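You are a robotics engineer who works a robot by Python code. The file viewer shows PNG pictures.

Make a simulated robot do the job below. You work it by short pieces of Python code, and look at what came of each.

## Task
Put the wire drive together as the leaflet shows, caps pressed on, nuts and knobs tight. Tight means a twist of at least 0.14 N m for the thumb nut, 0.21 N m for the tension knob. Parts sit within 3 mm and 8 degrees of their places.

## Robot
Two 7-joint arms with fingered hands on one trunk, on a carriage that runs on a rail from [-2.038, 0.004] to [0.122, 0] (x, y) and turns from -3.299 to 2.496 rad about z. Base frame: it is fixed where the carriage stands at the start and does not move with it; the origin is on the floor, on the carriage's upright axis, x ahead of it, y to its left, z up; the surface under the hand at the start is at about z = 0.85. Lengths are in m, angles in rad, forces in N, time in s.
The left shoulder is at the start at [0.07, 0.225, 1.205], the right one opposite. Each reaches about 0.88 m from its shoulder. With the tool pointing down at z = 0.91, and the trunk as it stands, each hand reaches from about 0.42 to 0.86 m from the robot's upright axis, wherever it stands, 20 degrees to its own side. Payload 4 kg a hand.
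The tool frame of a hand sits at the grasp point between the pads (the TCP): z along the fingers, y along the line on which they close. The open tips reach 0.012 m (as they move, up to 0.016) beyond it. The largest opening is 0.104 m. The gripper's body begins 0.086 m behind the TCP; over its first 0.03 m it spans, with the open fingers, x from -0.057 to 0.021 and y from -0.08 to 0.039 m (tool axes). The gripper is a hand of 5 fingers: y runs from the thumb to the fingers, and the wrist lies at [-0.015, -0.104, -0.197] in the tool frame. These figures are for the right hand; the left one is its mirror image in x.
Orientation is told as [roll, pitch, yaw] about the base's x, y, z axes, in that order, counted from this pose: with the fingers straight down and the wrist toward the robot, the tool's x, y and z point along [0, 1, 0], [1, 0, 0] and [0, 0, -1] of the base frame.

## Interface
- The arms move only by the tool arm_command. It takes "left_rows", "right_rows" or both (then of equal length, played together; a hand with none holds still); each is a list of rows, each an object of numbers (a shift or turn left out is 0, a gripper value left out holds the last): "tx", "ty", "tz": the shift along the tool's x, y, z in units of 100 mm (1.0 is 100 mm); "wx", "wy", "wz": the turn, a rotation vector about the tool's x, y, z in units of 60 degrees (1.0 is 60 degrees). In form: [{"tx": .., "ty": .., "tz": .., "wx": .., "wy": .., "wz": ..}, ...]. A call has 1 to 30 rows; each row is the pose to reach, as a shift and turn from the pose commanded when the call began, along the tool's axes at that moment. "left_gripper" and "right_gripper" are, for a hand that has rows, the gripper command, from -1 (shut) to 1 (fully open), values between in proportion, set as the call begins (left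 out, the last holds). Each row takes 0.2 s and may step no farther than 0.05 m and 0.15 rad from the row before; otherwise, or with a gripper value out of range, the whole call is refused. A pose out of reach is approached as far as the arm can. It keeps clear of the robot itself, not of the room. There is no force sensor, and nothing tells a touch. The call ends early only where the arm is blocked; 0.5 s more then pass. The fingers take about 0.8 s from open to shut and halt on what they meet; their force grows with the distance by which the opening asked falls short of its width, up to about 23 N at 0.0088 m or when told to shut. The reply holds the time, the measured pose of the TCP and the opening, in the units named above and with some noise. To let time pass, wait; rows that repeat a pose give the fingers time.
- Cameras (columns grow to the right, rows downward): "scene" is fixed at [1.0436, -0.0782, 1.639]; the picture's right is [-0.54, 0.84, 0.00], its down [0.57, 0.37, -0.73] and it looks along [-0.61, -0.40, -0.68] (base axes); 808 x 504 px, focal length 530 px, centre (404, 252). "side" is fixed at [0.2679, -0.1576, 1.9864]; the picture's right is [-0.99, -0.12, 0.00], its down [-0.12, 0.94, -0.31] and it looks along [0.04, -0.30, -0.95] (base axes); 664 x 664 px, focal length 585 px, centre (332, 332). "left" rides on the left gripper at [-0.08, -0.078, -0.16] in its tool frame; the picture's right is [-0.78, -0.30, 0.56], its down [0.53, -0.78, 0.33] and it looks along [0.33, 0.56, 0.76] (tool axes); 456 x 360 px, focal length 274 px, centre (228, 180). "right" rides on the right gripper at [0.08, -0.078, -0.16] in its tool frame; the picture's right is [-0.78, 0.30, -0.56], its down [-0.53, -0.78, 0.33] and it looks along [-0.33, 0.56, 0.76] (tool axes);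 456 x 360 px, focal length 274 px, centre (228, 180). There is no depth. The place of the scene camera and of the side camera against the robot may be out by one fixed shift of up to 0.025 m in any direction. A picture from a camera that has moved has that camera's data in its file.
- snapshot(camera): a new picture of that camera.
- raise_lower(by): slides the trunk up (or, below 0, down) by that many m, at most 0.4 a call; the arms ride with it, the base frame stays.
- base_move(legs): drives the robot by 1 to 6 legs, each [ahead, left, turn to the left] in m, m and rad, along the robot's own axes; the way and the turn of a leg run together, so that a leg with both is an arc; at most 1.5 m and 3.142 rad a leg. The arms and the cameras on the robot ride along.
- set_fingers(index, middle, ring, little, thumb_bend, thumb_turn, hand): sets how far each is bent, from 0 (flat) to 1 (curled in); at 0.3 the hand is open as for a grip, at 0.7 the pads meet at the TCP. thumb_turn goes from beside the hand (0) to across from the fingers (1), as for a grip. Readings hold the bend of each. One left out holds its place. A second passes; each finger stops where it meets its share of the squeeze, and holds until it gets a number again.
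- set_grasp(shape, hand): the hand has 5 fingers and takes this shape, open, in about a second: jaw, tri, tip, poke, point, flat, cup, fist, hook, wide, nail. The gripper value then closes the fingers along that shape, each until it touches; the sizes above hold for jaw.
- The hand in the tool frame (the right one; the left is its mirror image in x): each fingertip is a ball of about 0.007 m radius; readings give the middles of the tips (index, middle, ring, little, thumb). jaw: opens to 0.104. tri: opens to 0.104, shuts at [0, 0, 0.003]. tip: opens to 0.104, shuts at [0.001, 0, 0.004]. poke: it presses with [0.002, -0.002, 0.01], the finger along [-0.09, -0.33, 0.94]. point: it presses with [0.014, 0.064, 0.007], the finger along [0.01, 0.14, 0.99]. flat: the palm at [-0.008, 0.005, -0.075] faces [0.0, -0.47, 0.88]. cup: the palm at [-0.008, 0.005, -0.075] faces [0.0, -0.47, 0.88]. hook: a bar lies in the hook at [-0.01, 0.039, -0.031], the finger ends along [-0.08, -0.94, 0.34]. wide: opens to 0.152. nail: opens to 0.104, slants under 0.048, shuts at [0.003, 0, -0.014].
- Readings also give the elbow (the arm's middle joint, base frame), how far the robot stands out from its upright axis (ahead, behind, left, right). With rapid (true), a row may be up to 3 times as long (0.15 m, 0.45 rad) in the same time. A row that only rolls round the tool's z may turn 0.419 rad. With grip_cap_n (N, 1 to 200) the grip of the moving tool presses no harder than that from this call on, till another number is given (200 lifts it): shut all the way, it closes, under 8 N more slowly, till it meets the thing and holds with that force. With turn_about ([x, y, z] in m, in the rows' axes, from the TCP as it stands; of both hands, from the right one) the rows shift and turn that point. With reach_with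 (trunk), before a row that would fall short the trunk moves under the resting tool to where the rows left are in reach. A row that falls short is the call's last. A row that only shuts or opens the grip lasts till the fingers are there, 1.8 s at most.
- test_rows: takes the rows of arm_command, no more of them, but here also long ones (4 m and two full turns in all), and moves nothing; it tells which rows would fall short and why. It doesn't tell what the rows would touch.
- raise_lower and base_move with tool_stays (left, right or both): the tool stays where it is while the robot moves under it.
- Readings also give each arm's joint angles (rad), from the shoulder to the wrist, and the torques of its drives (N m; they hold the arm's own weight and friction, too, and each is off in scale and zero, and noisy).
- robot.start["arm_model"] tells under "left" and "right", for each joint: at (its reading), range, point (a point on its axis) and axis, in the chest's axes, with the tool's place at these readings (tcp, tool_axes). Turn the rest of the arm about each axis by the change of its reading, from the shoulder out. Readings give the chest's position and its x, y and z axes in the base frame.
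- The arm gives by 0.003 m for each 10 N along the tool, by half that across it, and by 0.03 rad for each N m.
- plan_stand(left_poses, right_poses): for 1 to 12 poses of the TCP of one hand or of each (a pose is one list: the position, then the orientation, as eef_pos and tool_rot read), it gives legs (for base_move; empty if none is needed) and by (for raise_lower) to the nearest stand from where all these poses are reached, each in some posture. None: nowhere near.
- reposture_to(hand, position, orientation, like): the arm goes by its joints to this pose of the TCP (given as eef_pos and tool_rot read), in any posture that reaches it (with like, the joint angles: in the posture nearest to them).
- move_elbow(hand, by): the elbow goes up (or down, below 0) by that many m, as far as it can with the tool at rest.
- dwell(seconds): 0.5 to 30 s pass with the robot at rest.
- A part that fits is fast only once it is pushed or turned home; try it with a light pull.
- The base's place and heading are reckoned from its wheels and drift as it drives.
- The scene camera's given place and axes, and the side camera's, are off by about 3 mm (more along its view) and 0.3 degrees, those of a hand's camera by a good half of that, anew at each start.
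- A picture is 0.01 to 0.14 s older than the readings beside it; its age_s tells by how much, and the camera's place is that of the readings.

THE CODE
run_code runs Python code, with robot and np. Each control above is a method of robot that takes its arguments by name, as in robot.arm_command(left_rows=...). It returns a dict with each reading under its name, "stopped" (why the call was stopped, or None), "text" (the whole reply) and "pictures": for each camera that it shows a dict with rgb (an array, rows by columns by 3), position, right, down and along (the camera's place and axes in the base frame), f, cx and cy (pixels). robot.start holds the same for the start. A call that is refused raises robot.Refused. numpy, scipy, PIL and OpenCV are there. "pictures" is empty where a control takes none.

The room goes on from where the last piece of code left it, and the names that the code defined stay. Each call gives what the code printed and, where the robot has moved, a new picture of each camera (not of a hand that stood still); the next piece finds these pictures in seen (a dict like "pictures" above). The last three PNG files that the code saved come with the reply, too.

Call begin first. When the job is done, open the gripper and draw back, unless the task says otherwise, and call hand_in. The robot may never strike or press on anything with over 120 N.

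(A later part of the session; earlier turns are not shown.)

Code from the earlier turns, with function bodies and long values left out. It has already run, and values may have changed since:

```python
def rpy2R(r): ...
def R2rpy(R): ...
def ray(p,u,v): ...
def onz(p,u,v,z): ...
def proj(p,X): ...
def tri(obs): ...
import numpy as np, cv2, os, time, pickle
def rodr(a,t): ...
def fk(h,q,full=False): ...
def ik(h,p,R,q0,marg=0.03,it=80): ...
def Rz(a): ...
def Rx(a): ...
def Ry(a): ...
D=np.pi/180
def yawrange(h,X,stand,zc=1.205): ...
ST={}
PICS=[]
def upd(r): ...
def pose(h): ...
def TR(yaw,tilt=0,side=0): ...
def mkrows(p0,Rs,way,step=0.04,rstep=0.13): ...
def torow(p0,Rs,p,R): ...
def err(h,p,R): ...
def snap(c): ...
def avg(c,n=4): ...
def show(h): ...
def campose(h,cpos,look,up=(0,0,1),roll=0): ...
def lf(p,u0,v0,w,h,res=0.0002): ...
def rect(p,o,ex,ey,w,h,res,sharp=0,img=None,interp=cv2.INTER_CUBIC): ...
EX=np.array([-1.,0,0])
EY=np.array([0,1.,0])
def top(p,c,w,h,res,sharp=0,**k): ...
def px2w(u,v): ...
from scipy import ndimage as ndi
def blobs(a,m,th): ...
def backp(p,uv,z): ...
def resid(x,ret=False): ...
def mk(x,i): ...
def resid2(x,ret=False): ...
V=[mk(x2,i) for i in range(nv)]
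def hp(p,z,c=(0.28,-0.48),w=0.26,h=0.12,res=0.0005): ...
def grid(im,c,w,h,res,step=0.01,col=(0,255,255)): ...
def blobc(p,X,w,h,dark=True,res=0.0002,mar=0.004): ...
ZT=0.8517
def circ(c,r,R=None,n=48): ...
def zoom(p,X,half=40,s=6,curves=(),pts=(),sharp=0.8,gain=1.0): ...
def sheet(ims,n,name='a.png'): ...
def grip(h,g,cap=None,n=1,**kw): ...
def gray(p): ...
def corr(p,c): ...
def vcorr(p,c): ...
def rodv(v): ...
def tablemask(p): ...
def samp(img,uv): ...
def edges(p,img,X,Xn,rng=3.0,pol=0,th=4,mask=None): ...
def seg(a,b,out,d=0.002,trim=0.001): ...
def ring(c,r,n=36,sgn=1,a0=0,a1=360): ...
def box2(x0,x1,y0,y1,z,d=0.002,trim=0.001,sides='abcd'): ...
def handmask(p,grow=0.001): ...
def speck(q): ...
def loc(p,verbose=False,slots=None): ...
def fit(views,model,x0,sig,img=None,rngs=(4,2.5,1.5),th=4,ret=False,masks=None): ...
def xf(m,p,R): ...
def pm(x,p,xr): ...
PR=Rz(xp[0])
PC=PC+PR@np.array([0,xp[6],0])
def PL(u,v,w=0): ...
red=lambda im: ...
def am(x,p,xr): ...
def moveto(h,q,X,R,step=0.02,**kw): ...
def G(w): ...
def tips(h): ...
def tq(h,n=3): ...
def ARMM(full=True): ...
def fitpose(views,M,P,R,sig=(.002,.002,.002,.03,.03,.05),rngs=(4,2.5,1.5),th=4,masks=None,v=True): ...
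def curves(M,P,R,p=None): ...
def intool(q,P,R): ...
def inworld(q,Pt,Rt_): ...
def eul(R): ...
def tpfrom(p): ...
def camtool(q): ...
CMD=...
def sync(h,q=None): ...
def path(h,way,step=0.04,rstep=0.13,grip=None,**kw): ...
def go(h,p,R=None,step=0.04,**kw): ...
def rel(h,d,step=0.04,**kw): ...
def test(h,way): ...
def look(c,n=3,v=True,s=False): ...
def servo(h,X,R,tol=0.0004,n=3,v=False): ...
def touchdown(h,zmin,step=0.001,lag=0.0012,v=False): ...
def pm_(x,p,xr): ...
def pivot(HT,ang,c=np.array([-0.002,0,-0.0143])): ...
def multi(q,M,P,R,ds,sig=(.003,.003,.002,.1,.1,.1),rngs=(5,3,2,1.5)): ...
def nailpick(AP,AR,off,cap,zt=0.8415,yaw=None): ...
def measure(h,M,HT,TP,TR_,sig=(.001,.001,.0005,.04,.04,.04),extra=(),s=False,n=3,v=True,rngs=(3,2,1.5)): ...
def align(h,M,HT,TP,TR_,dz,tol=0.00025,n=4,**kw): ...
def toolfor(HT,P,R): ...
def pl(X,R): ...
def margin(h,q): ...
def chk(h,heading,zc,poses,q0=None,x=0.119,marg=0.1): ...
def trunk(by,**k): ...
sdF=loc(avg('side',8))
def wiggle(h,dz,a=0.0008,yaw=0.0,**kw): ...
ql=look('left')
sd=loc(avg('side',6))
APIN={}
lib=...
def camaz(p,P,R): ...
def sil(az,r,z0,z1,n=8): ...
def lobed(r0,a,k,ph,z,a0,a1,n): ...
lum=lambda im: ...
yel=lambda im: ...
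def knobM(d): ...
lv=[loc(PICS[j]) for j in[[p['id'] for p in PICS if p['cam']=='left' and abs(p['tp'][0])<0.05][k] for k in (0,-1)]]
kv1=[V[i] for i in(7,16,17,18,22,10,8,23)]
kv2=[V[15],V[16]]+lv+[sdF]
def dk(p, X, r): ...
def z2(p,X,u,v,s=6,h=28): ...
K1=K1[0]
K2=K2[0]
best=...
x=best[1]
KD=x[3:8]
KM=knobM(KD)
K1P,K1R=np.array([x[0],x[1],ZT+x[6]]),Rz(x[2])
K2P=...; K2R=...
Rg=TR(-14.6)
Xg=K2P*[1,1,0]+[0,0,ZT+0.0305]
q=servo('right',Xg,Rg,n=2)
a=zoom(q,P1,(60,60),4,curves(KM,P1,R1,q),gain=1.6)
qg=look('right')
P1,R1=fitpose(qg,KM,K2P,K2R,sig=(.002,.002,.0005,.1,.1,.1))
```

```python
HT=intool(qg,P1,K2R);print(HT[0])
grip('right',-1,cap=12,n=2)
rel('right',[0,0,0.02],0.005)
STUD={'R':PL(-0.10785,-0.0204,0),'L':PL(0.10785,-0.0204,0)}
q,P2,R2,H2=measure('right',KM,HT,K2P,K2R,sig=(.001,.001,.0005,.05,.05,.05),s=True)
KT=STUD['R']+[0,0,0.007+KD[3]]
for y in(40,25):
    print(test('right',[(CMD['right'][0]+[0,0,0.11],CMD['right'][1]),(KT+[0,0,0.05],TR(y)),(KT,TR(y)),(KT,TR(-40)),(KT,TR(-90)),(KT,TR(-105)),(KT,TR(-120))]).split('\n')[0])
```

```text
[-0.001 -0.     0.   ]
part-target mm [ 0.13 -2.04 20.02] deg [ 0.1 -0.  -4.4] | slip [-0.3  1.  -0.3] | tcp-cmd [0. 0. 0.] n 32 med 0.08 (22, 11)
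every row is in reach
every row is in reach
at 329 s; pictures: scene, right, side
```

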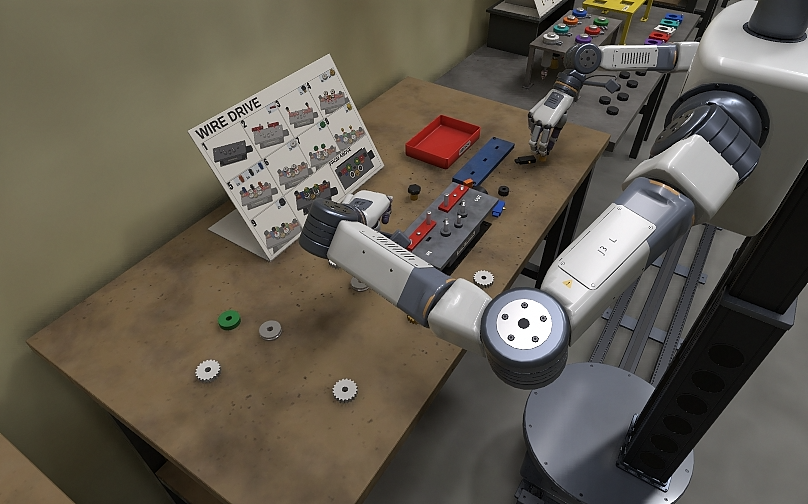

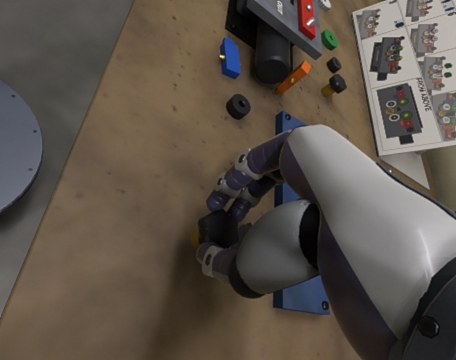

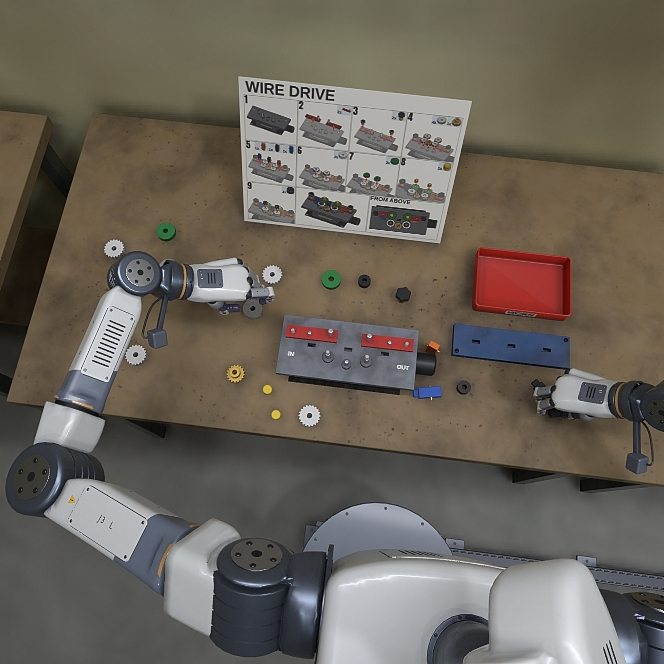

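```python
HT=H2;p_,R_=CMD['right']
path('right',[([p_[0],p_[1],0.99],R_,0.02),([KT[0],KT[1],0.99],TR(30),0.025),(KT+[0,0,0.016],TR(30),0.01)])
go('left',(0.39,-0.51,1.0),TR(-168,-24),0.03)
ql=look('left',s=True);q=look('right',s=True)
P2,R2=fitpose(q,KM,*inworld(q,*HT),sig=(.001,.001,.0005,.03,.03,.05));print(P2-KT,eul(R2))
P3,R3=fitpose([q,ql],KM,P2,R2,sig=(.001,.001,.001,.03,.03,.05));print(P3-KT,eul(R3));show('right')
sheet([zoom(q,P2,(60,60),4,curves(KM,P2,R2,q),gain=1.6),zoom(ql,P2-[0,0,.015],(40,40),6,curves(KM,P2,R2,ql)+[(circ(STUD['R']+[0,0,0.016],0.003),1)],gain=1.4)],2)
```

```text
look left (20, 118) TCP [ 389.  -511.6  999. ] -cmd mm [-1.  -1.6 -1. ] mrad [-3.5 -8.7  2.8] w 0.0387
look right (25, 9) TCP [ 164.9 -489.1  967.8] -cmd mm [ 1.   2.  -0.2] mrad [-3.2 -0.5  1.1] w 0.0222
 fit n 23 med px 0.10 d mm [-0.26 -0.82  0.05] deg [ 0.9  0.4 -2.1] sd [0.27 0.15 0.44] [0.9 0.3 0.9]
[0.0022 0.0006 0.0162] [ 0.8 -0.3 53.7]
 fit n 63 med px 0.15 d mm [ 0.3  -0.04 -0.52] deg [-0.7  0.1 -1. ] sd [0.1  0.11 0.09] [0.4 0.3 0.7]
[0.0025 0.0006 0.0157] [ 0.4  0.3 52.7]
right [ 0.1643 -0.4879  0.968 ] [-0.1  0.1 30.1] w 0.0222 q [0.983, 0.188, -0.951, 1.419, 1.475, -1.595, -1.065] elbow [-0.1561, -0.3564, 1.0764]
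at 335 s; pictures: scene, right, left, side, a.png
```

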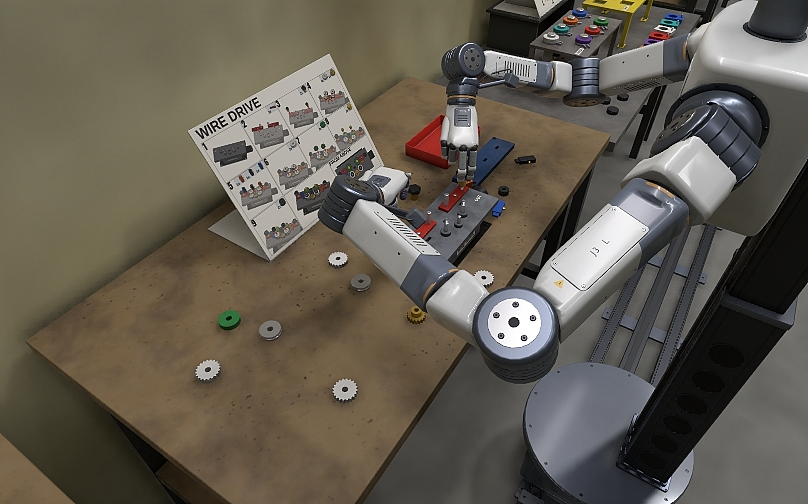

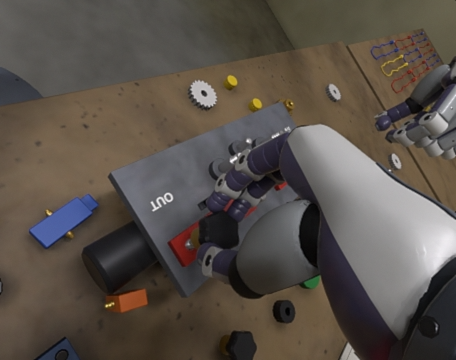

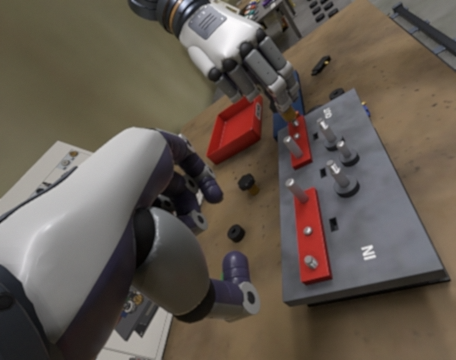

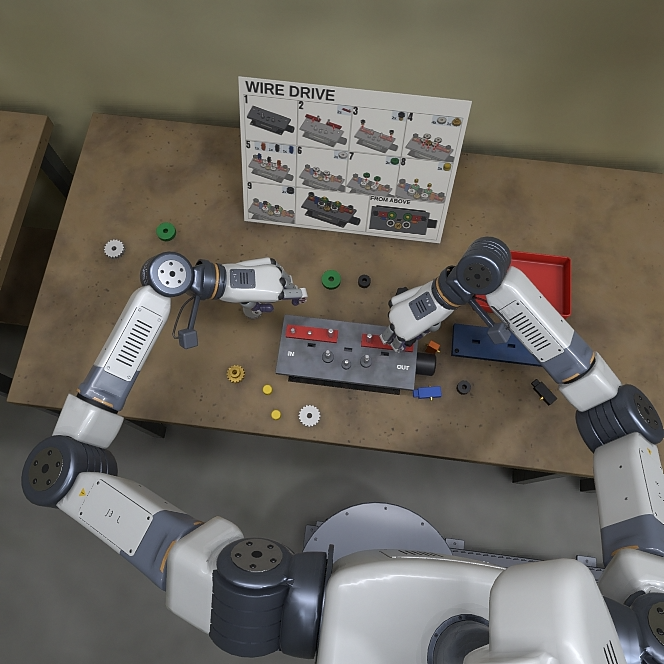

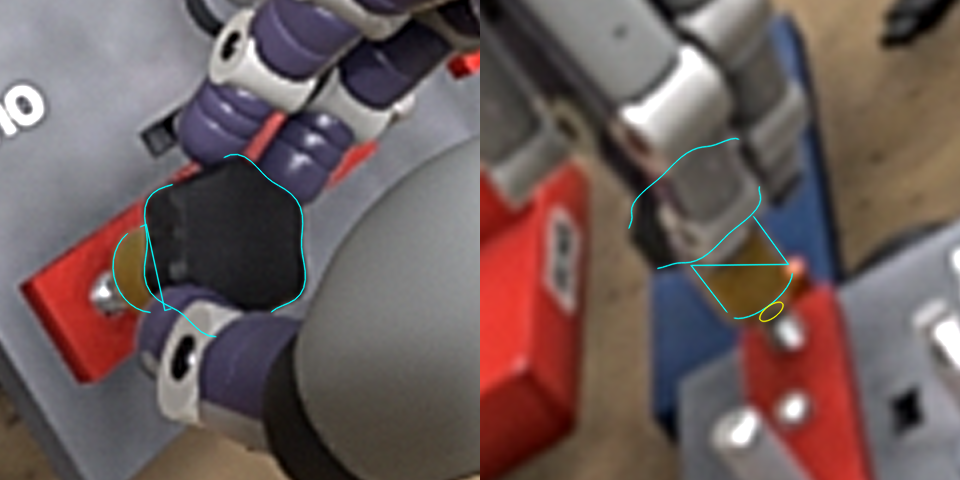

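```python
yel=lambda im:(im[...,1]-im[...,2])*1.5
def KM2(p,P,R):
    L=knobM(KD)(p,P,R)
    if p['cam']!=HOLD: L=L[1:-1]
    return L
HOLD='right'
def measure_r(h,M,HT,TP,**k):
    # for round parts: the turn about the axis is free
    q,P,R,H2=measure(h,M,HT,TP,np.eye(3),v=False,**k);pt,Rt=camtool(q)
    print('part-target mm',np.round((P-TP)*1e3,2),'tilt',np.round(R[:2,2]/D,1),'turn',eul(R)[2],'| in tool',np.round(H2[0]*1e3,1),'| tcp-cmd',np.round((pt-CMD[h][0])*1e3,1),'n',fit.info['n'],'med %.2f'%(fit.info['med'] or 9),q['nf'])
    return q,P,R,H2
def level(R): # same heading, axis upright
    z=R[:,2];ax=np.cross(z,[0,0,1.]);s=np.linalg.norm(ax)
    return R if s<1e-9 else rodv(ax/s*np.arcsin(min(1,s)))@R
def align_r(h,M,HT,TP,dz,tol=0.0003,n=3,**kw):
    for i in range(n+1):
        q,P,R,H2=measure_r(h,M,HT,TP,s=True,**kw);e=P-TP-[0,0,dz]
        if i==n or(np.linalg.norm(e[:2])<tol and abs(e[2])<0.001 and np.linalg.norm(R[:2,2])<0.015):break
        go(h,*toolfor(H2,TP+[0,0,dz],level(R)),0.004)
    return q,P,R,H2
HT=intool(q,P2,R2)
kw=dict(extra=('left',),sig=(.001,.001,.0007,.02,.02,.05))
q,P2,R2,HT=align_r('right',KM2,HT,KT,0.012,**kw)
ql=look('left')
sheet([zoom(q,P2,(60,60),4,curves(KM2,P2,R2,q),gain=1.6),zoom(ql,P2-[0,0,.015],(40,40),6,curves(KM2,P2,R2,ql),gain=1.4)],2)
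```

```text
part-target mm [ 2.57  0.47 15.55] tilt [ 0.6 -0.8] turn 53.1 | in tool [-2.1  0.6  0.3] | tcp-cmd [0. 0. 0.] n 57 med 0.12 (25, 8)
part-target mm [ 0.52 -0.59 12.16] tilt [-0.4 -0.1] turn 53.8 | in tool [-2.1  0.4  0.2] | tcp-cmd [0. 0. 0.] n 57 med 0.16 (23, 8)
part-target mm [-0.57 -0.53 12.03] tilt [0.1 1.2] turn 53.3 | in tool [-2.4  0.1 -0.1] | tcp-cmd [0. 0. 0.] n 53 med 0.20 (22, 7)
part-target mm [ 0.45  0.08 12.56] tilt [-0.3 -1.7] turn 53.9 | in tool [-2.5  0.2  0. ] | tcp-cmd [0. 0. 0.] n 60 med 0.19 (22, 7)
look left (19, 117) TCP [ 389.4 -511.6  998.7] -cmd mm [ 0.4 -0.  -0.3] mrad [ 0.   2.4 -1.6] w 0.0387
at 337 s; pictures: scene, right, side, a.png
```

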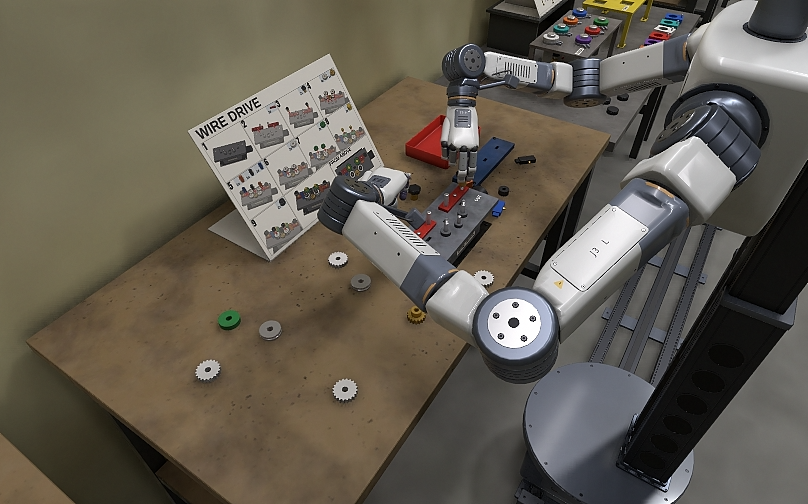

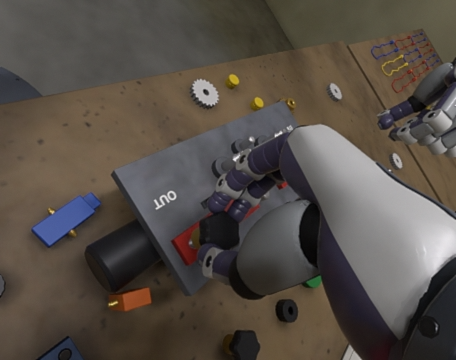

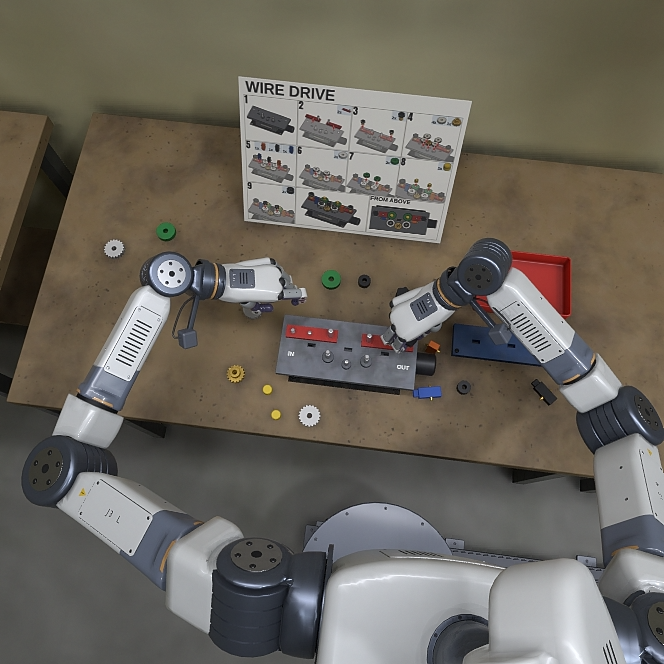

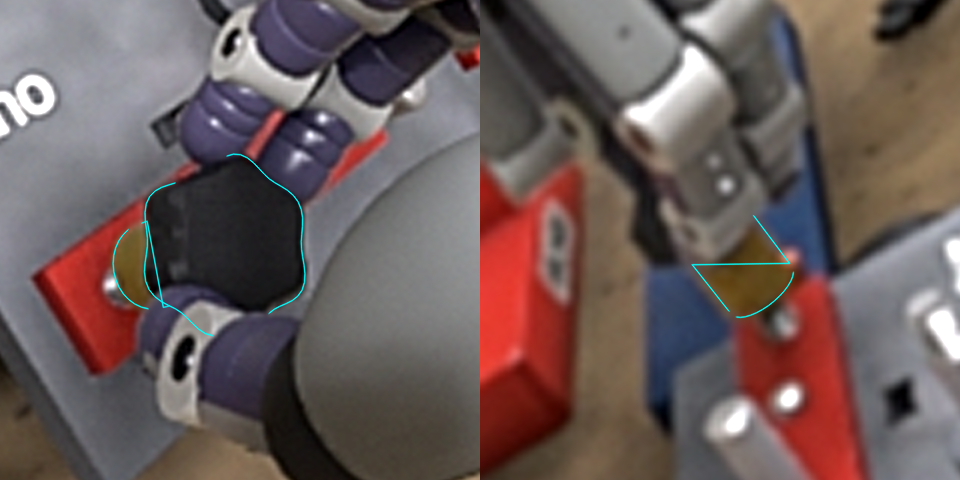

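```python
rel('right',[-0.0004,-0.0003,-0.002],0.002)
for dz in(0.002,0.002,0.002,0.002,0.002):
    wiggle('right',dz,0.0006);q,P2,R2,H2=measure_r('right',KM2,HT,KT,n=2,**kw);print('   tq',ST['right_joint torques'])
    if camtool(q)[0][2]-CMD['right'][0][2]>0.0015:break
ql=look('left')
sheet([zoom(q,P2,(60,60),4,curves(KM2,P2,R2,q),gain=1.6),zoom(ql,P2-[0,0,.015],(40,40),6,gain=1.4)],2)
```

```text
part-target mm [-0.17 -1.34  8.03] tilt [ 0.2 -2.1] turn 53.9 | in tool [-2.7  0.   0. ] | tcp-cmd [-0.1 -0.9 -0.5] n 59 med 0.10 (24, 7)
   tq [19.84, -2.82, 5.27, 2.54, 0.68, 0.52, 0.04]
part-target mm [-0.62 -0.11  6.01] tilt [-0.2 -0.8] turn 53.3 | in tool [-2.4  0.3 -0.2] | tcp-cmd [-0.7 -0.1 -0.8] n 56 med 0.18 (24, 7)
   tq [20.49, -2.16, 5.92, 2.79, 0.65, 0.53, 0.09]
part-target mm [-0.7  -0.24  6.13] tilt [-0.1 -1.1] turn 53.2 | in tool [-2.7  0.3 -0.9] | tcp-cmd [-0.9  0.   0.6] n 57 med 0.16 (25, 8)
   tq [18.78, -2.6, 4.34, 3.3, 0.31, 0.36, 0.12]
part-target mm [-0.51 -0.22  5.86] tilt [-0.1 -1. ] turn 53.2 | in tool [-2.7  0.3 -1.1] | tcp-cmd [-0.8  0.1  2.2] n 57 med 0.15 (22, 8)
   tq [16.08, -2.02, 3.79, 2.79, 0.08, 0.53, 0.07]
look left (17, 117) TCP [ 389.2 -510.9  999.2] -cmd mm [0.1 0.7 0.2] mrad [-1.   2.2 -1.7] w 0.0387
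at 342 s; pictures: scene, right, side, a.png
```

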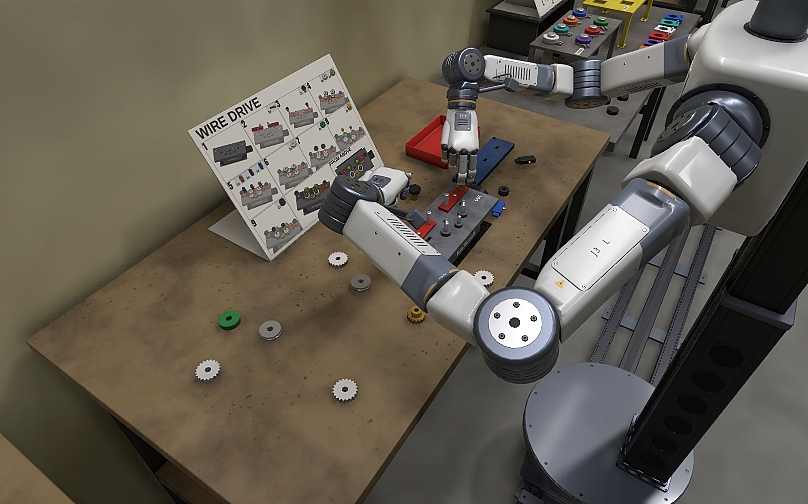

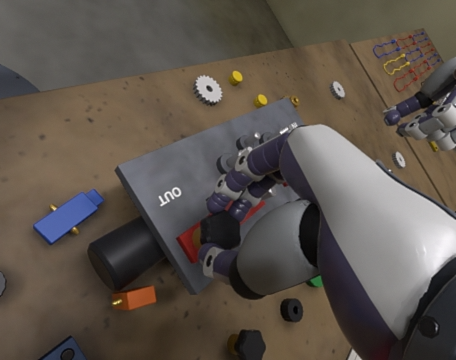

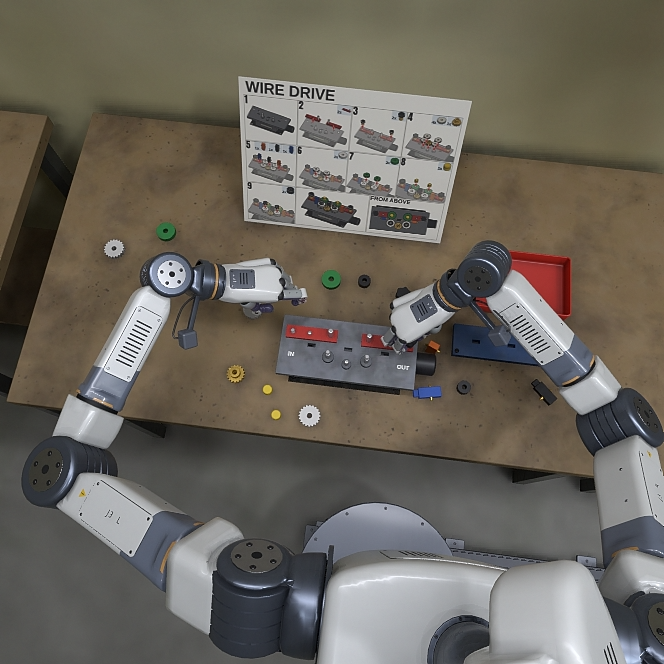

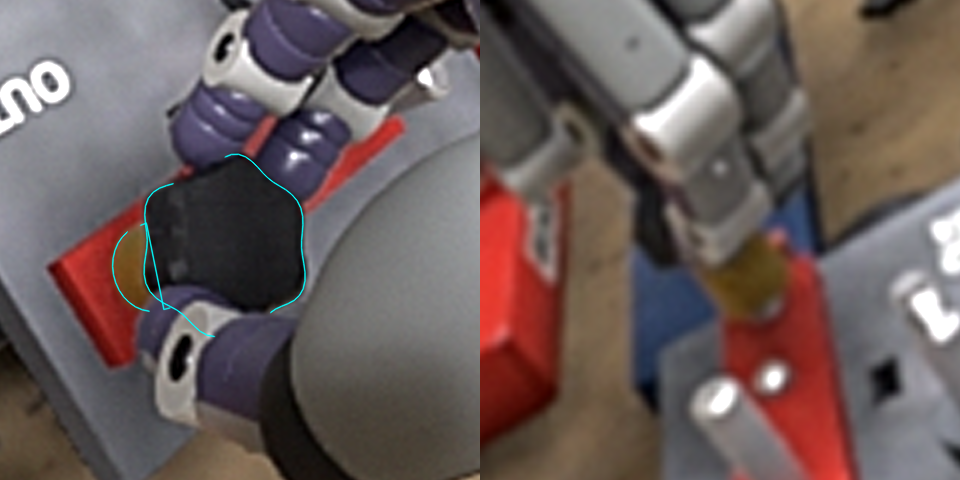

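```python
def turn(h,axis,deg,dz=0.0,rstep=0.13,**kw):
    p,R=CMD[h];n=max(1,int(np.ceil(abs(deg)*D/rstep)));c=np.array([axis[0],axis[1],0]);w=[]
    for i in range(1,n+1):
        Q=Rz(deg*D*i/n);w.append((c+Q@(p-c)+[0,0,dz*i/n],Q@R))
    return path(h,w,rstep=0.149,**kw)
def yawof(h): return R2rpy(CMD[h][1])[2]/D
rel('right',[0.0005,0,0.0008]);HT=H2
for i in range(5):
    turn('right',STUD['R'],-29,-0.0002)
    q,P2,R2,H2=measure_r('right',KM2,HT,KT,n=2,extra=('left',),sig=(.001,.001,.001,.02,.02,.15));print('   yaw',round(yawof('right')),'knob-tool',round(eul(R2)[2]-yawof('right'),1),'tq',ST['right_joint torques'],ST['right_gripper_width'])
    lag=camtool(q)[0][2]-CMD['right'][0][2]
    if lag<0.0006: rel('right',[0,0,lag-0.0012])
ql=look('left')
sheet([zoom(q,P2,(60,60),4,curves(KM2,P2,R2,q),gain=1.6),zoom(ql,P2-[0,0,.015],(40,40),6,gain=1.4)],2)
```

```text
part-target mm [-0.24 -0.11  5.75] tilt [-0.  -0.7] turn 24.8 | in tool [-2.7  0.7 -0.8] | tcp-cmd [-1.2  0.5  1.8] n 51 med 0.13 (26, 91)
   yaw 1 knob-tool 23.8 tq [15.74, -0.65, 5.52, 2.65, -0.36, 0.69, 0.0] 0.0228
part-target mm [-0.36  0.01  5.63] tilt [-0.8 -0.6] turn -5.6 | in tool [-2.5  0.5 -0.8] | tcp-cmd [-0.8  0.7  1.9] n 56 med 0.18 (37, 104)
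   yaw -28 knob-tool 22.4 tq [15.53, -0.92, 4.82, 2.34, -0.76, 0.6, 0.08] 0.0228
part-target mm [0.03 0.46 6.17] tilt [-0.7  0.1] turn -33.6 | in tool [-2.3  0.4 -1.1] | tcp-cmd [-0.1  1.1  2.2] n 57 med 0.15 (17, 103)
   yaw -57 knob-tool 23.4 tq [13.9, -0.99, 4.42, 2.49, -0.83, 0.2, 0.03] 0.0224
part-target mm [0.52 0.49 6.51] tilt [-0.4  0.2] turn -63.4 | in tool [-1.9  0.  -1.8] | tcp-cmd [0.3 0.7 2.1] n 54 med 0.17 (19, 82)
   yaw -86 knob-tool 22.6 tq [13.6, -2.46, 4.21, 2.2, -0.93, 0.1, 0.04] 0.0221
part-target mm [0.79 0.5  6.48] tilt [-0.6  1. ] turn -90.8 | in tool [-1.9 -0.3 -2.3] | tcp-cmd [0.6 0.5 1.8] n 57 med 0.16 (30, 72)
   yaw -115 knob-tool 24.2 tq [16.53, -0.77, 4.82, 0.71, 0.01, -0.31, -0.06] 0.0218
look left (21, 118) TCP [ 390.1 -511.2  999.2] -cmd mm [1.1 0.4 0.2] mrad [-0.1  1.9 -1.1] w 0.0387
at 350 s; pictures: scene, right, side, a.png
```

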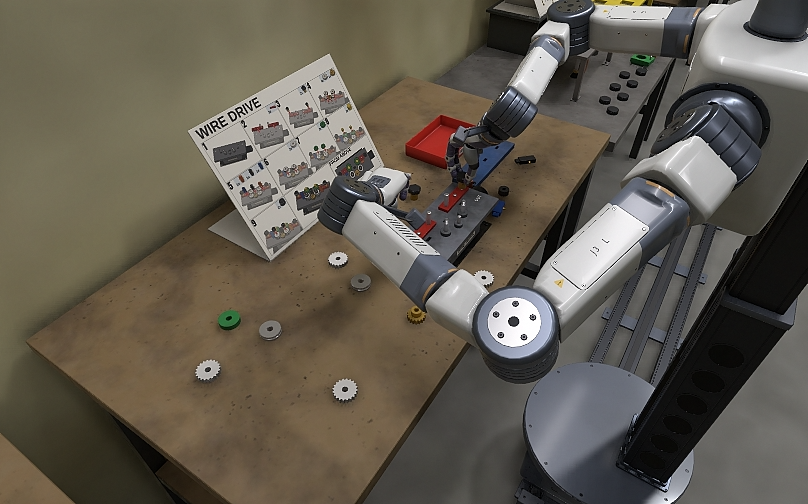

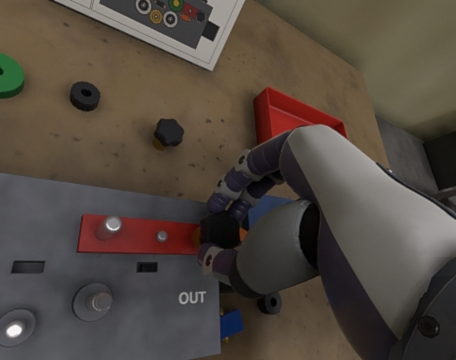

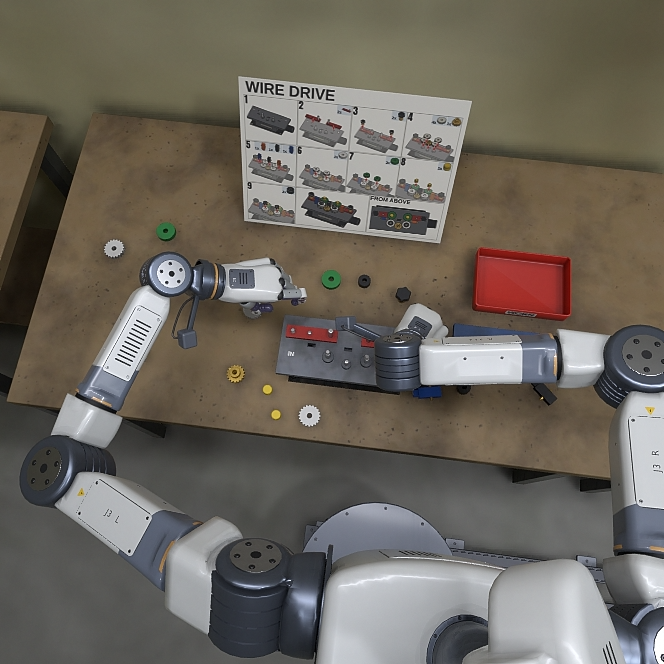

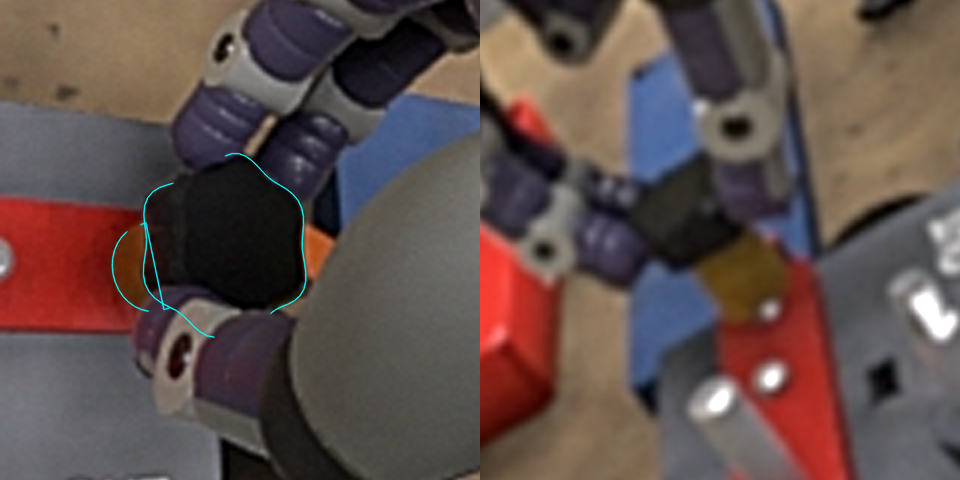

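```python
lp=[p for p in PICS if p['cam']=='left'][-9:];lq=[loc(p) for p in lp]
ims=[]
for p in (lq[0],lq[2],lq[3],lq[5],lq[7],lq[8]):
    az=camaz(p,KT,np.eye(3))[0]
    cs=[(ring(STUD['R']+[0,0,0.007+z],0.0084,12,1,az-85,az+85)[0],i) for i,z in enumerate((0,0.003,0.006))]
    ims.append(zoom(p,STUD['R']+[0,0,0.018],(18,18),10,cs,gain=1.5))
sheet(ims,3)
for p in [p for p in PICS if p['cam']=='right'][-8:]:
    print(np.round(camtool(loc(p))[0]*1e3,1))
```

```text
[ 161.8 -489.4  957.7]
[ 161.6 -489.2  957.1]
[ 161.8 -489.2  956.7]
[ 162.9 -488.5  956.8]
[ 164.3 -488.7  956.7]
[ 165.7 -489.1  956.9]
[ 166.3 -490.5  956.6]
[ 166.3 -491.7  956.1]
at 350 s; pictures: a.png
```

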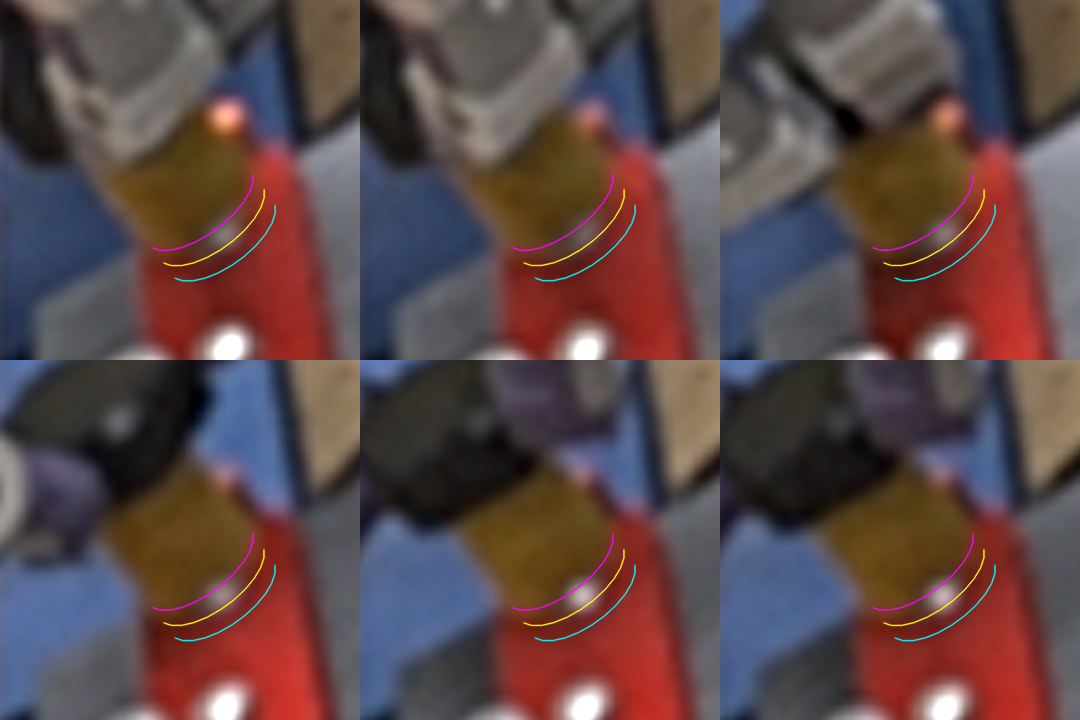

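```python
ims=[]
def gapview(p,S,z0=0.007,r=0.0084,half=18,s=10):
    az=camaz(p,S,np.eye(3))[0]
    cs=[(ring(S+[0,0,z0+z],r,12,1,az-85,az+85)[0],i) for i,z in enumerate((0,0.003,0.006))]
    return zoom(p,S+[0,0,z0+0.011],(half,half),s,cs,gain=1.5)
for dz in(0.002,0.0015,0.0015):
    rel('right',[0,0,dz],0.001);q,P2,R2,H2=measure_r('right',KM2,H2,KT,n=2,extra=('left',),sig=(.001,.001,.001,.02,.02,.15));print(ST['right_joint torques'])
    ims.append(gapview(look('left',v=False),STUD['R']))
sheet(ims,3)
```

```text
part-target mm [0.85 0.59 6.46] tilt [-0.3  0.9] turn -91.3 | in tool [-1.8 -0.4 -2. ] | tcp-cmd [0.5 0.5 0.1] n 54 med 0.18 (32, 73)
[18.74, 0.21, 5.82, 0.99, -0.2, -0.54, -0.06]
part-target mm [0.7  0.61 6.28] tilt [-0.5  1.1] turn -91.7 | in tool [-2.  -0.4 -1.5] | tcp-cmd [ 0.5  0.4 -1.1] n 54 med 0.20 (33, 72)
[19.1, -0.13, 6.34, 0.64, -0.66, -0.56, 0.06]
part-target mm [0.91 0.52 6.68] tilt [-0.1  0.7] turn -90.8 | in tool [-1.6 -0.2 -1.7] | tcp-cmd [ 0.5  0.7 -2.4] n 56 med 0.16 (30, 72)
[20.63, -0.09, 6.6, 0.69, -0.77, -0.74, 0.03]
at 352 s; pictures: scene, side, a.png
```

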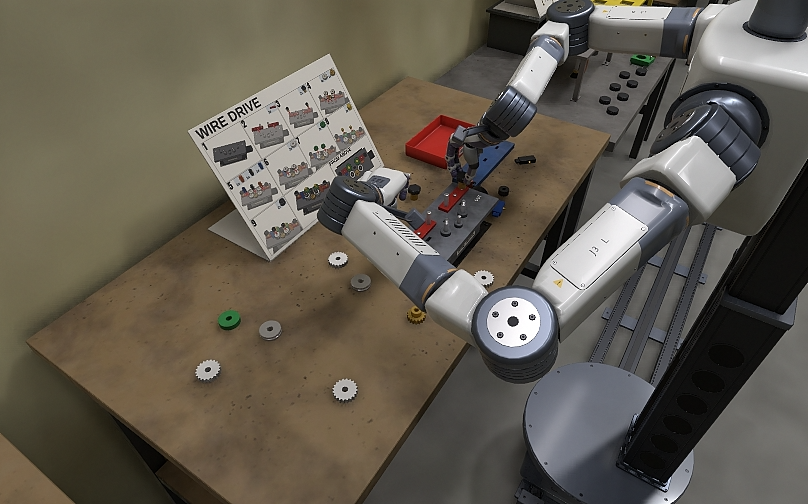

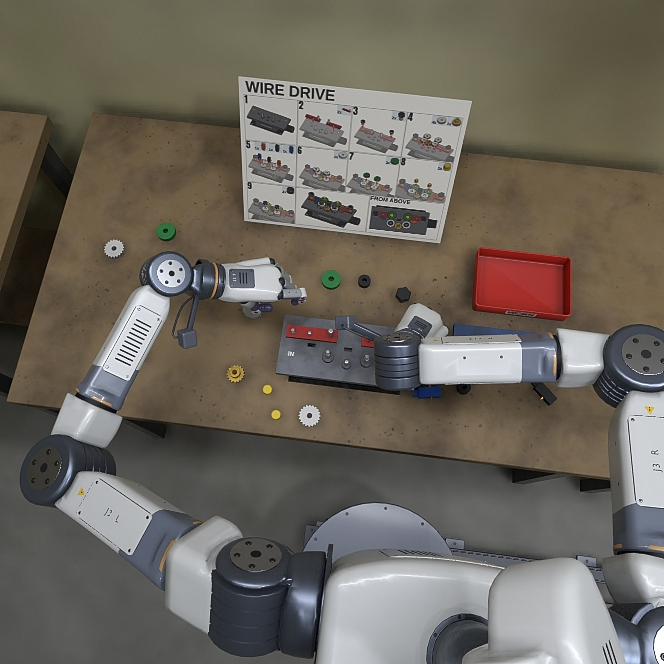

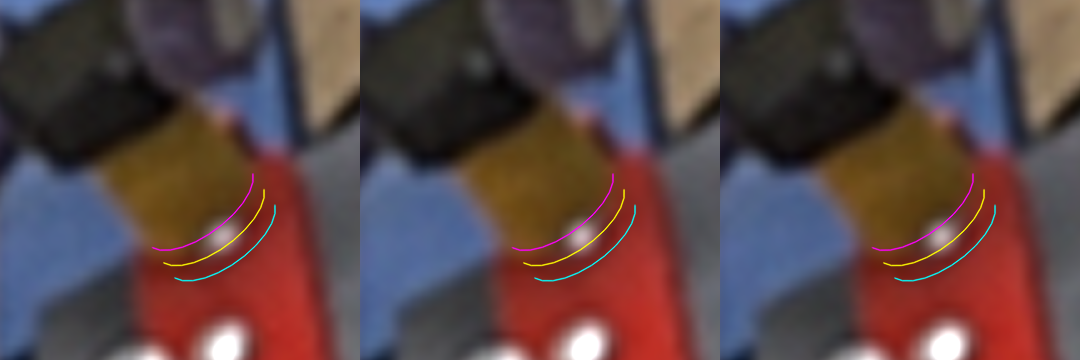

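```python
rel('right',[0,0,-0.0025],0.002)
def kfit(h,P,R,extra,sig=(.0005,.0005,.002,.01,.01,.3)):
    q=look(h,3,False,True);vs=[q]+[look(c,3,False) for c in extra]
    P,R=fitpose(vs,knobM(KD),P,R,sig=sig,v=False,rngs=(3,2,1.5));return q,vs,P,R
def stroke(h,S,KP,KR,y0,deg=120,cap=12,extra=(),wopen=0.042,mod=60,phase=26,check=4):
    grip(h,G(wopen),cap=cap,n=2)
    q,vs,KP,KR=kfit(h,np.array([S[0],S[1],KP[2]]),level(KR),extra);ph=eul(KR)[2]
    print('free: knob mm',np.round((KP-S-[0,0,0.007+KD[3]])*1e3,2),'angle',ph,'n',fit.info['n'],round(fit.info['med'],2))
    y=ph-phase;y+=mod*np.round((y0-y)/mod)
    X=np.array([S[0],S[1],KP[2]-0.001])
    go(h,X,TR(yawof(h)),0.004);turn(h,S,y-yawof(h))
    q=look(h,2,False,True);go(h,X,TR(y),0.004)
    grip(h,-1,cap=6,n=2);grip(h,-1,cap=cap,n=2)
    q=look(h,2,False);P,R=fitpose(q,knobM(KD),[S[0],S[1],KP[2]],Rz(ph*D),sig=(.0005,.0005,.0005,.01,.01,.1),v=False,rngs=(3,2,1.5));H=intool(q,P,R);r0=eul(R)[2]-y
    log=[]
    for i in range(check):
        turn(h,S,-deg/check,-0.0001)
        q=look(h,2,False);P,R=fitpose(q,knobM(KD),*inworld(q,*H),sig=(.0005,.0005,.0005,.01,.01,.15),v=False,rngs=(3,2,1.5));H=intool(q,P,R)
        s=(eul(R)[2]-yawof(h)-r0+180)%360-180;lag=camtool(q)[0][2]-CMD[h][0][2]
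        log.append((round(yawof(h)),round(float(s),1),round(float(lag*1e3),1),ST[h+'_joint torques'][6]))
        if s>8:break
    print('   (yaw, slip, lag, tq7)',log)
    return np.array([S[0],S[1],KP[2]]),R,s,vs
KP,KR=P2,R2;ims=[]
for k in range(3):
    KP,KR,s,vs=stroke('right',STUD['R'],KP,KR,15,extra=('left',));ims.append(gapview(vs[1],STUD['R']))
    if s>8:break
sheet(ims,3)
```

```text
free: knob mm [ 0.59 -0.07  5.75] angle -91.9 n 130 0.2
   (yaw, slip, lag, tq7) [(-28, 0.5, -0.2, 0.04), (-58, 0.4, 0.1, -0.01), (-88, 0.3, -0.0, 0.04), (-118, 0.5, -0.2, 0.12)]
free: knob mm [ 0.67 -0.1   5.33] angle 147.1 n 127 0.22
   (yaw, slip, lag, tq7) [(-29, 0.5, 0.2, 0.07), (-59, 1.9, 0.7, -0.08), (-89, -1.0, 0.4, 0.0), (-119, 0.6, 0.1, 0.04)]
free: knob mm [ 0.58 -0.19  4.83] angle 25.7 n 131 0.22
   (yaw, slip, lag, tq7) [(-30, 0.6, -0.2, 0.01), (-60, -0.5, 0.0, 0.05), (-90, -0.6, -0.2, 0.09), (-120, 0.3, -0.1, -0.03)]
at 398 s; pictures: scene, right, side, a.png
```

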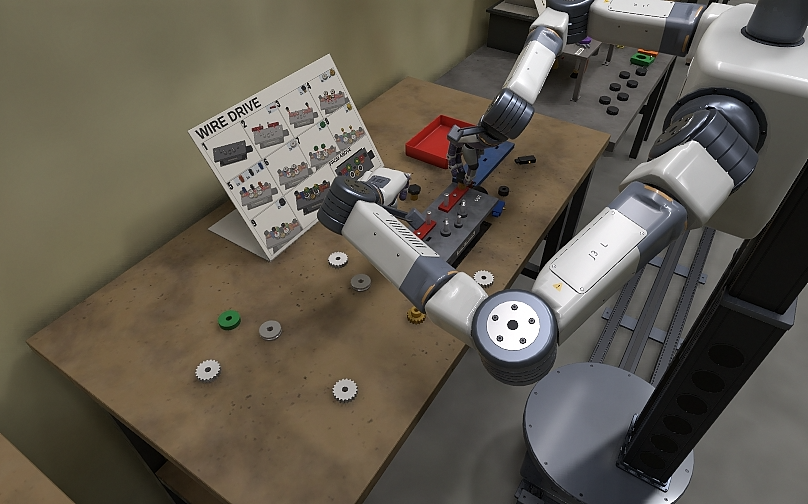

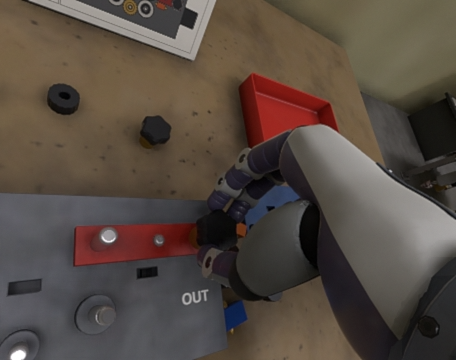

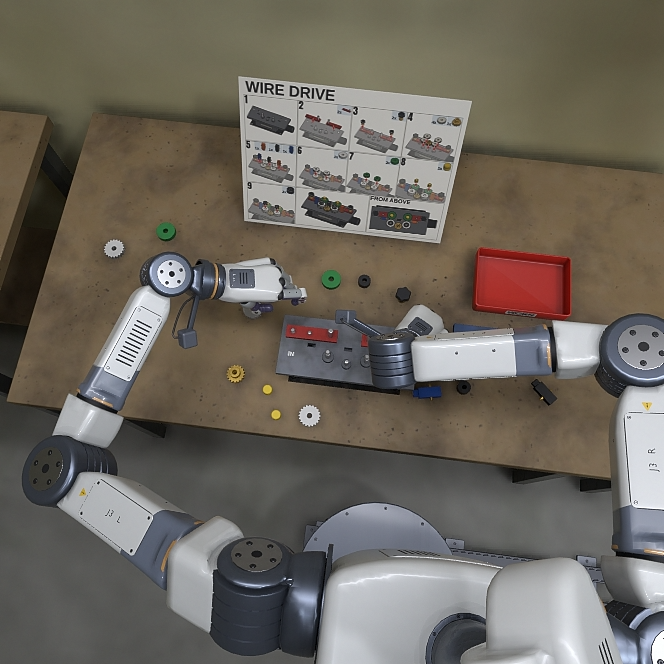

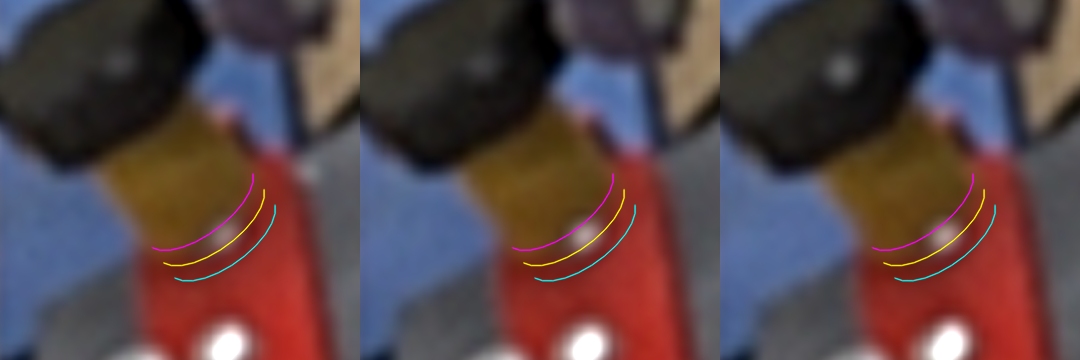

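```python
t=time.time();ims=[]
for k in range(7):
    KP,KR,s,vs=stroke('right',STUD['R'],KP,KR,15,extra=('left',),check=3);ims.append(gapview(vs[1],STUD['R']))
    if s>8:break
sheet(ims[-3:],3);print(time.time()-t,ST['chest position'])
```

```text
free: knob mm [ 0.62 -0.17  4.52] angle -95.0 n 129 0.19
   (yaw, slip, lag, tq7) [(-41, 0.0, -0.1, 0.01), (-81, -0.3, -0.1, -0.09), (-121, -1.0, -0.2, -0.06)]
free: knob mm [ 0.6  -0.16  4.06] angle 141.6 n 131 0.2
   (yaw, slip, lag, tq7) [(-44, 0.4, 0.6, 0.03), (-84, -0.6, 0.8, 0.09), (-124, -1.0, 0.7, 0.03)]
free: knob mm [ 0.34 -0.23  3.33] angle 19.0 n 127 0.19
   (yaw, slip, lag, tq7) [(-47, -0.1, 0.3, 0.07), (-87, -1.6, 0.7, 0.18), (-127, -1.8, 0.5, -0.08)]
free: knob mm [ 0.52 -0.13  3.16] angle -104.0 n 128 0.19
   (yaw, slip, lag, tq7) [(-50, -2.0, -0.1, 0.06), (-90, -0.3, -0.3, 0.0), (-130, -1.0, -0.6, -0.07)]
free: knob mm [ 0.26 -0.14  2.4 ] angle 129.1 n 120 0.21
   (yaw, slip, lag, tq7) [(3, 2.0, 0.2, 0.0), (-37, 2.1, 0.2, 0.05), (-77, 1.6, 0.3, 0.07)]
free: knob mm [ 0.48 -0.16  2.11] angle 9.5 n 136 0.21
   (yaw, slip, lag, tq7) [(3, -0.5, 0.3, 0.08), (-36, -1.6, 0.5, 0.0), (-77, -1.0, 0.4, -0.08)]
free: knob mm [ 0.47 -0.1   1.75] angle -113.3 n 136 0.17
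   (yaw, slip, lag, tq7) [(1, -0.3, -0.6, 0.12), (-39, -3.7, -0.5, 0.0), (-79, -4.6, -0.1, 0.01)]
623.4348723888397 [0.12, -0.001, 1.244]
at 498 s; pictures: scene, right, side, a.png
```

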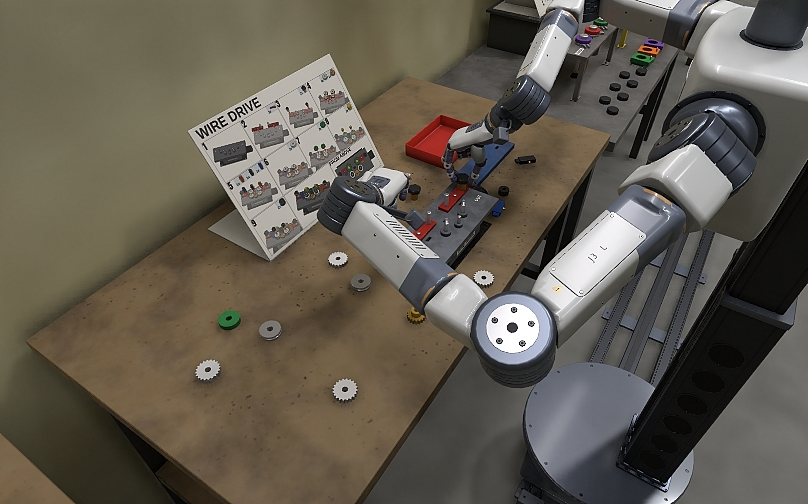

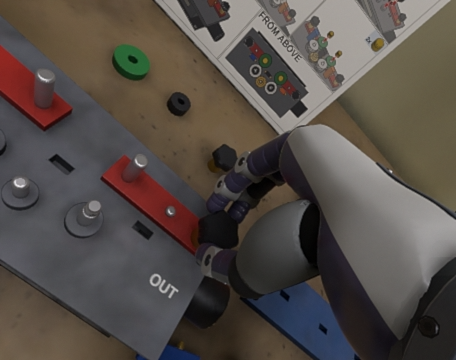

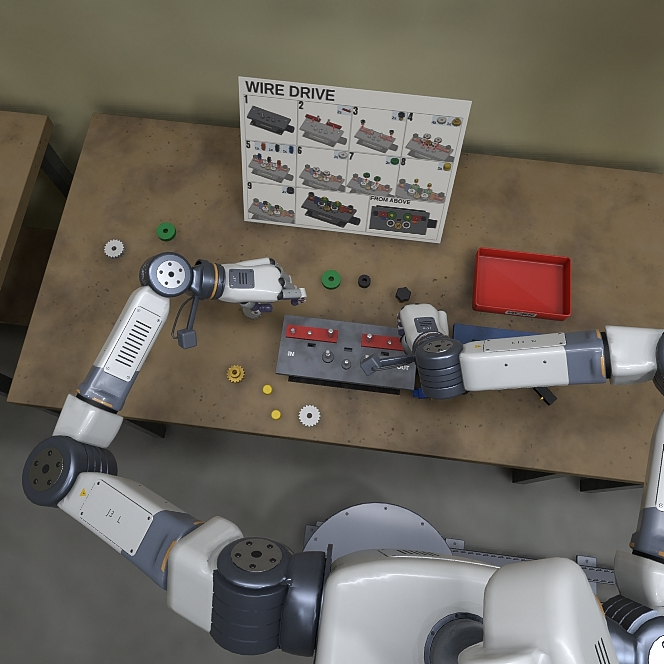

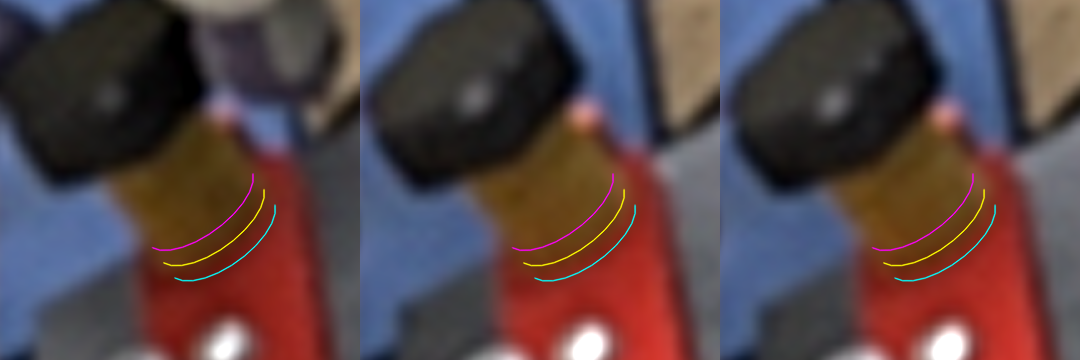

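```python
t=time.time();ims=[]
for k in range(5):
    KP,KR,s,vs=stroke('right',STUD['R'],KP,KR,20,extra=('left',),check=5,cap=16);ims.append(gapview(vs[1],STUD['R']))
    if s>8:break
q=look('right')
sheet(ims[-2:]+[zoom(q,KP,(45,45),4,curves(knobM(KD),KP,KR,q),gain=1.6)],3); print(time.time()-t, ST['chest position'])
```

```text
free: knob mm [ 0.57 -0.01  1.52] angle 121.0 n 136 0.2
   (yaw, slip, lag, tq7) [(11, 1.1, 0.2, 0.08), (-13, 1.5, 0.4, 0.13), (-37, 1.1, 0.1, 0.12), (-61, 5.5, 0.1, 0.02), (-85, 7.8, 0.1, 0.14)]
free: knob mm [ 0.58 -0.05  1.16] angle 9.0 n 135 0.2
   (yaw, slip, lag, tq7) [(19, 8.7, -0.1, 0.23)]
look right (24, 36) TCP [ 162.9 -489.2  951.9] -cmd mm [-1.   2.  -0.1] mrad [4.3 8.1 6. ] w 0.0209
189.06468772888184 [0.1174, 0.0002, 1.2474]
at 524 s; pictures: scene, right, side, a.png
```

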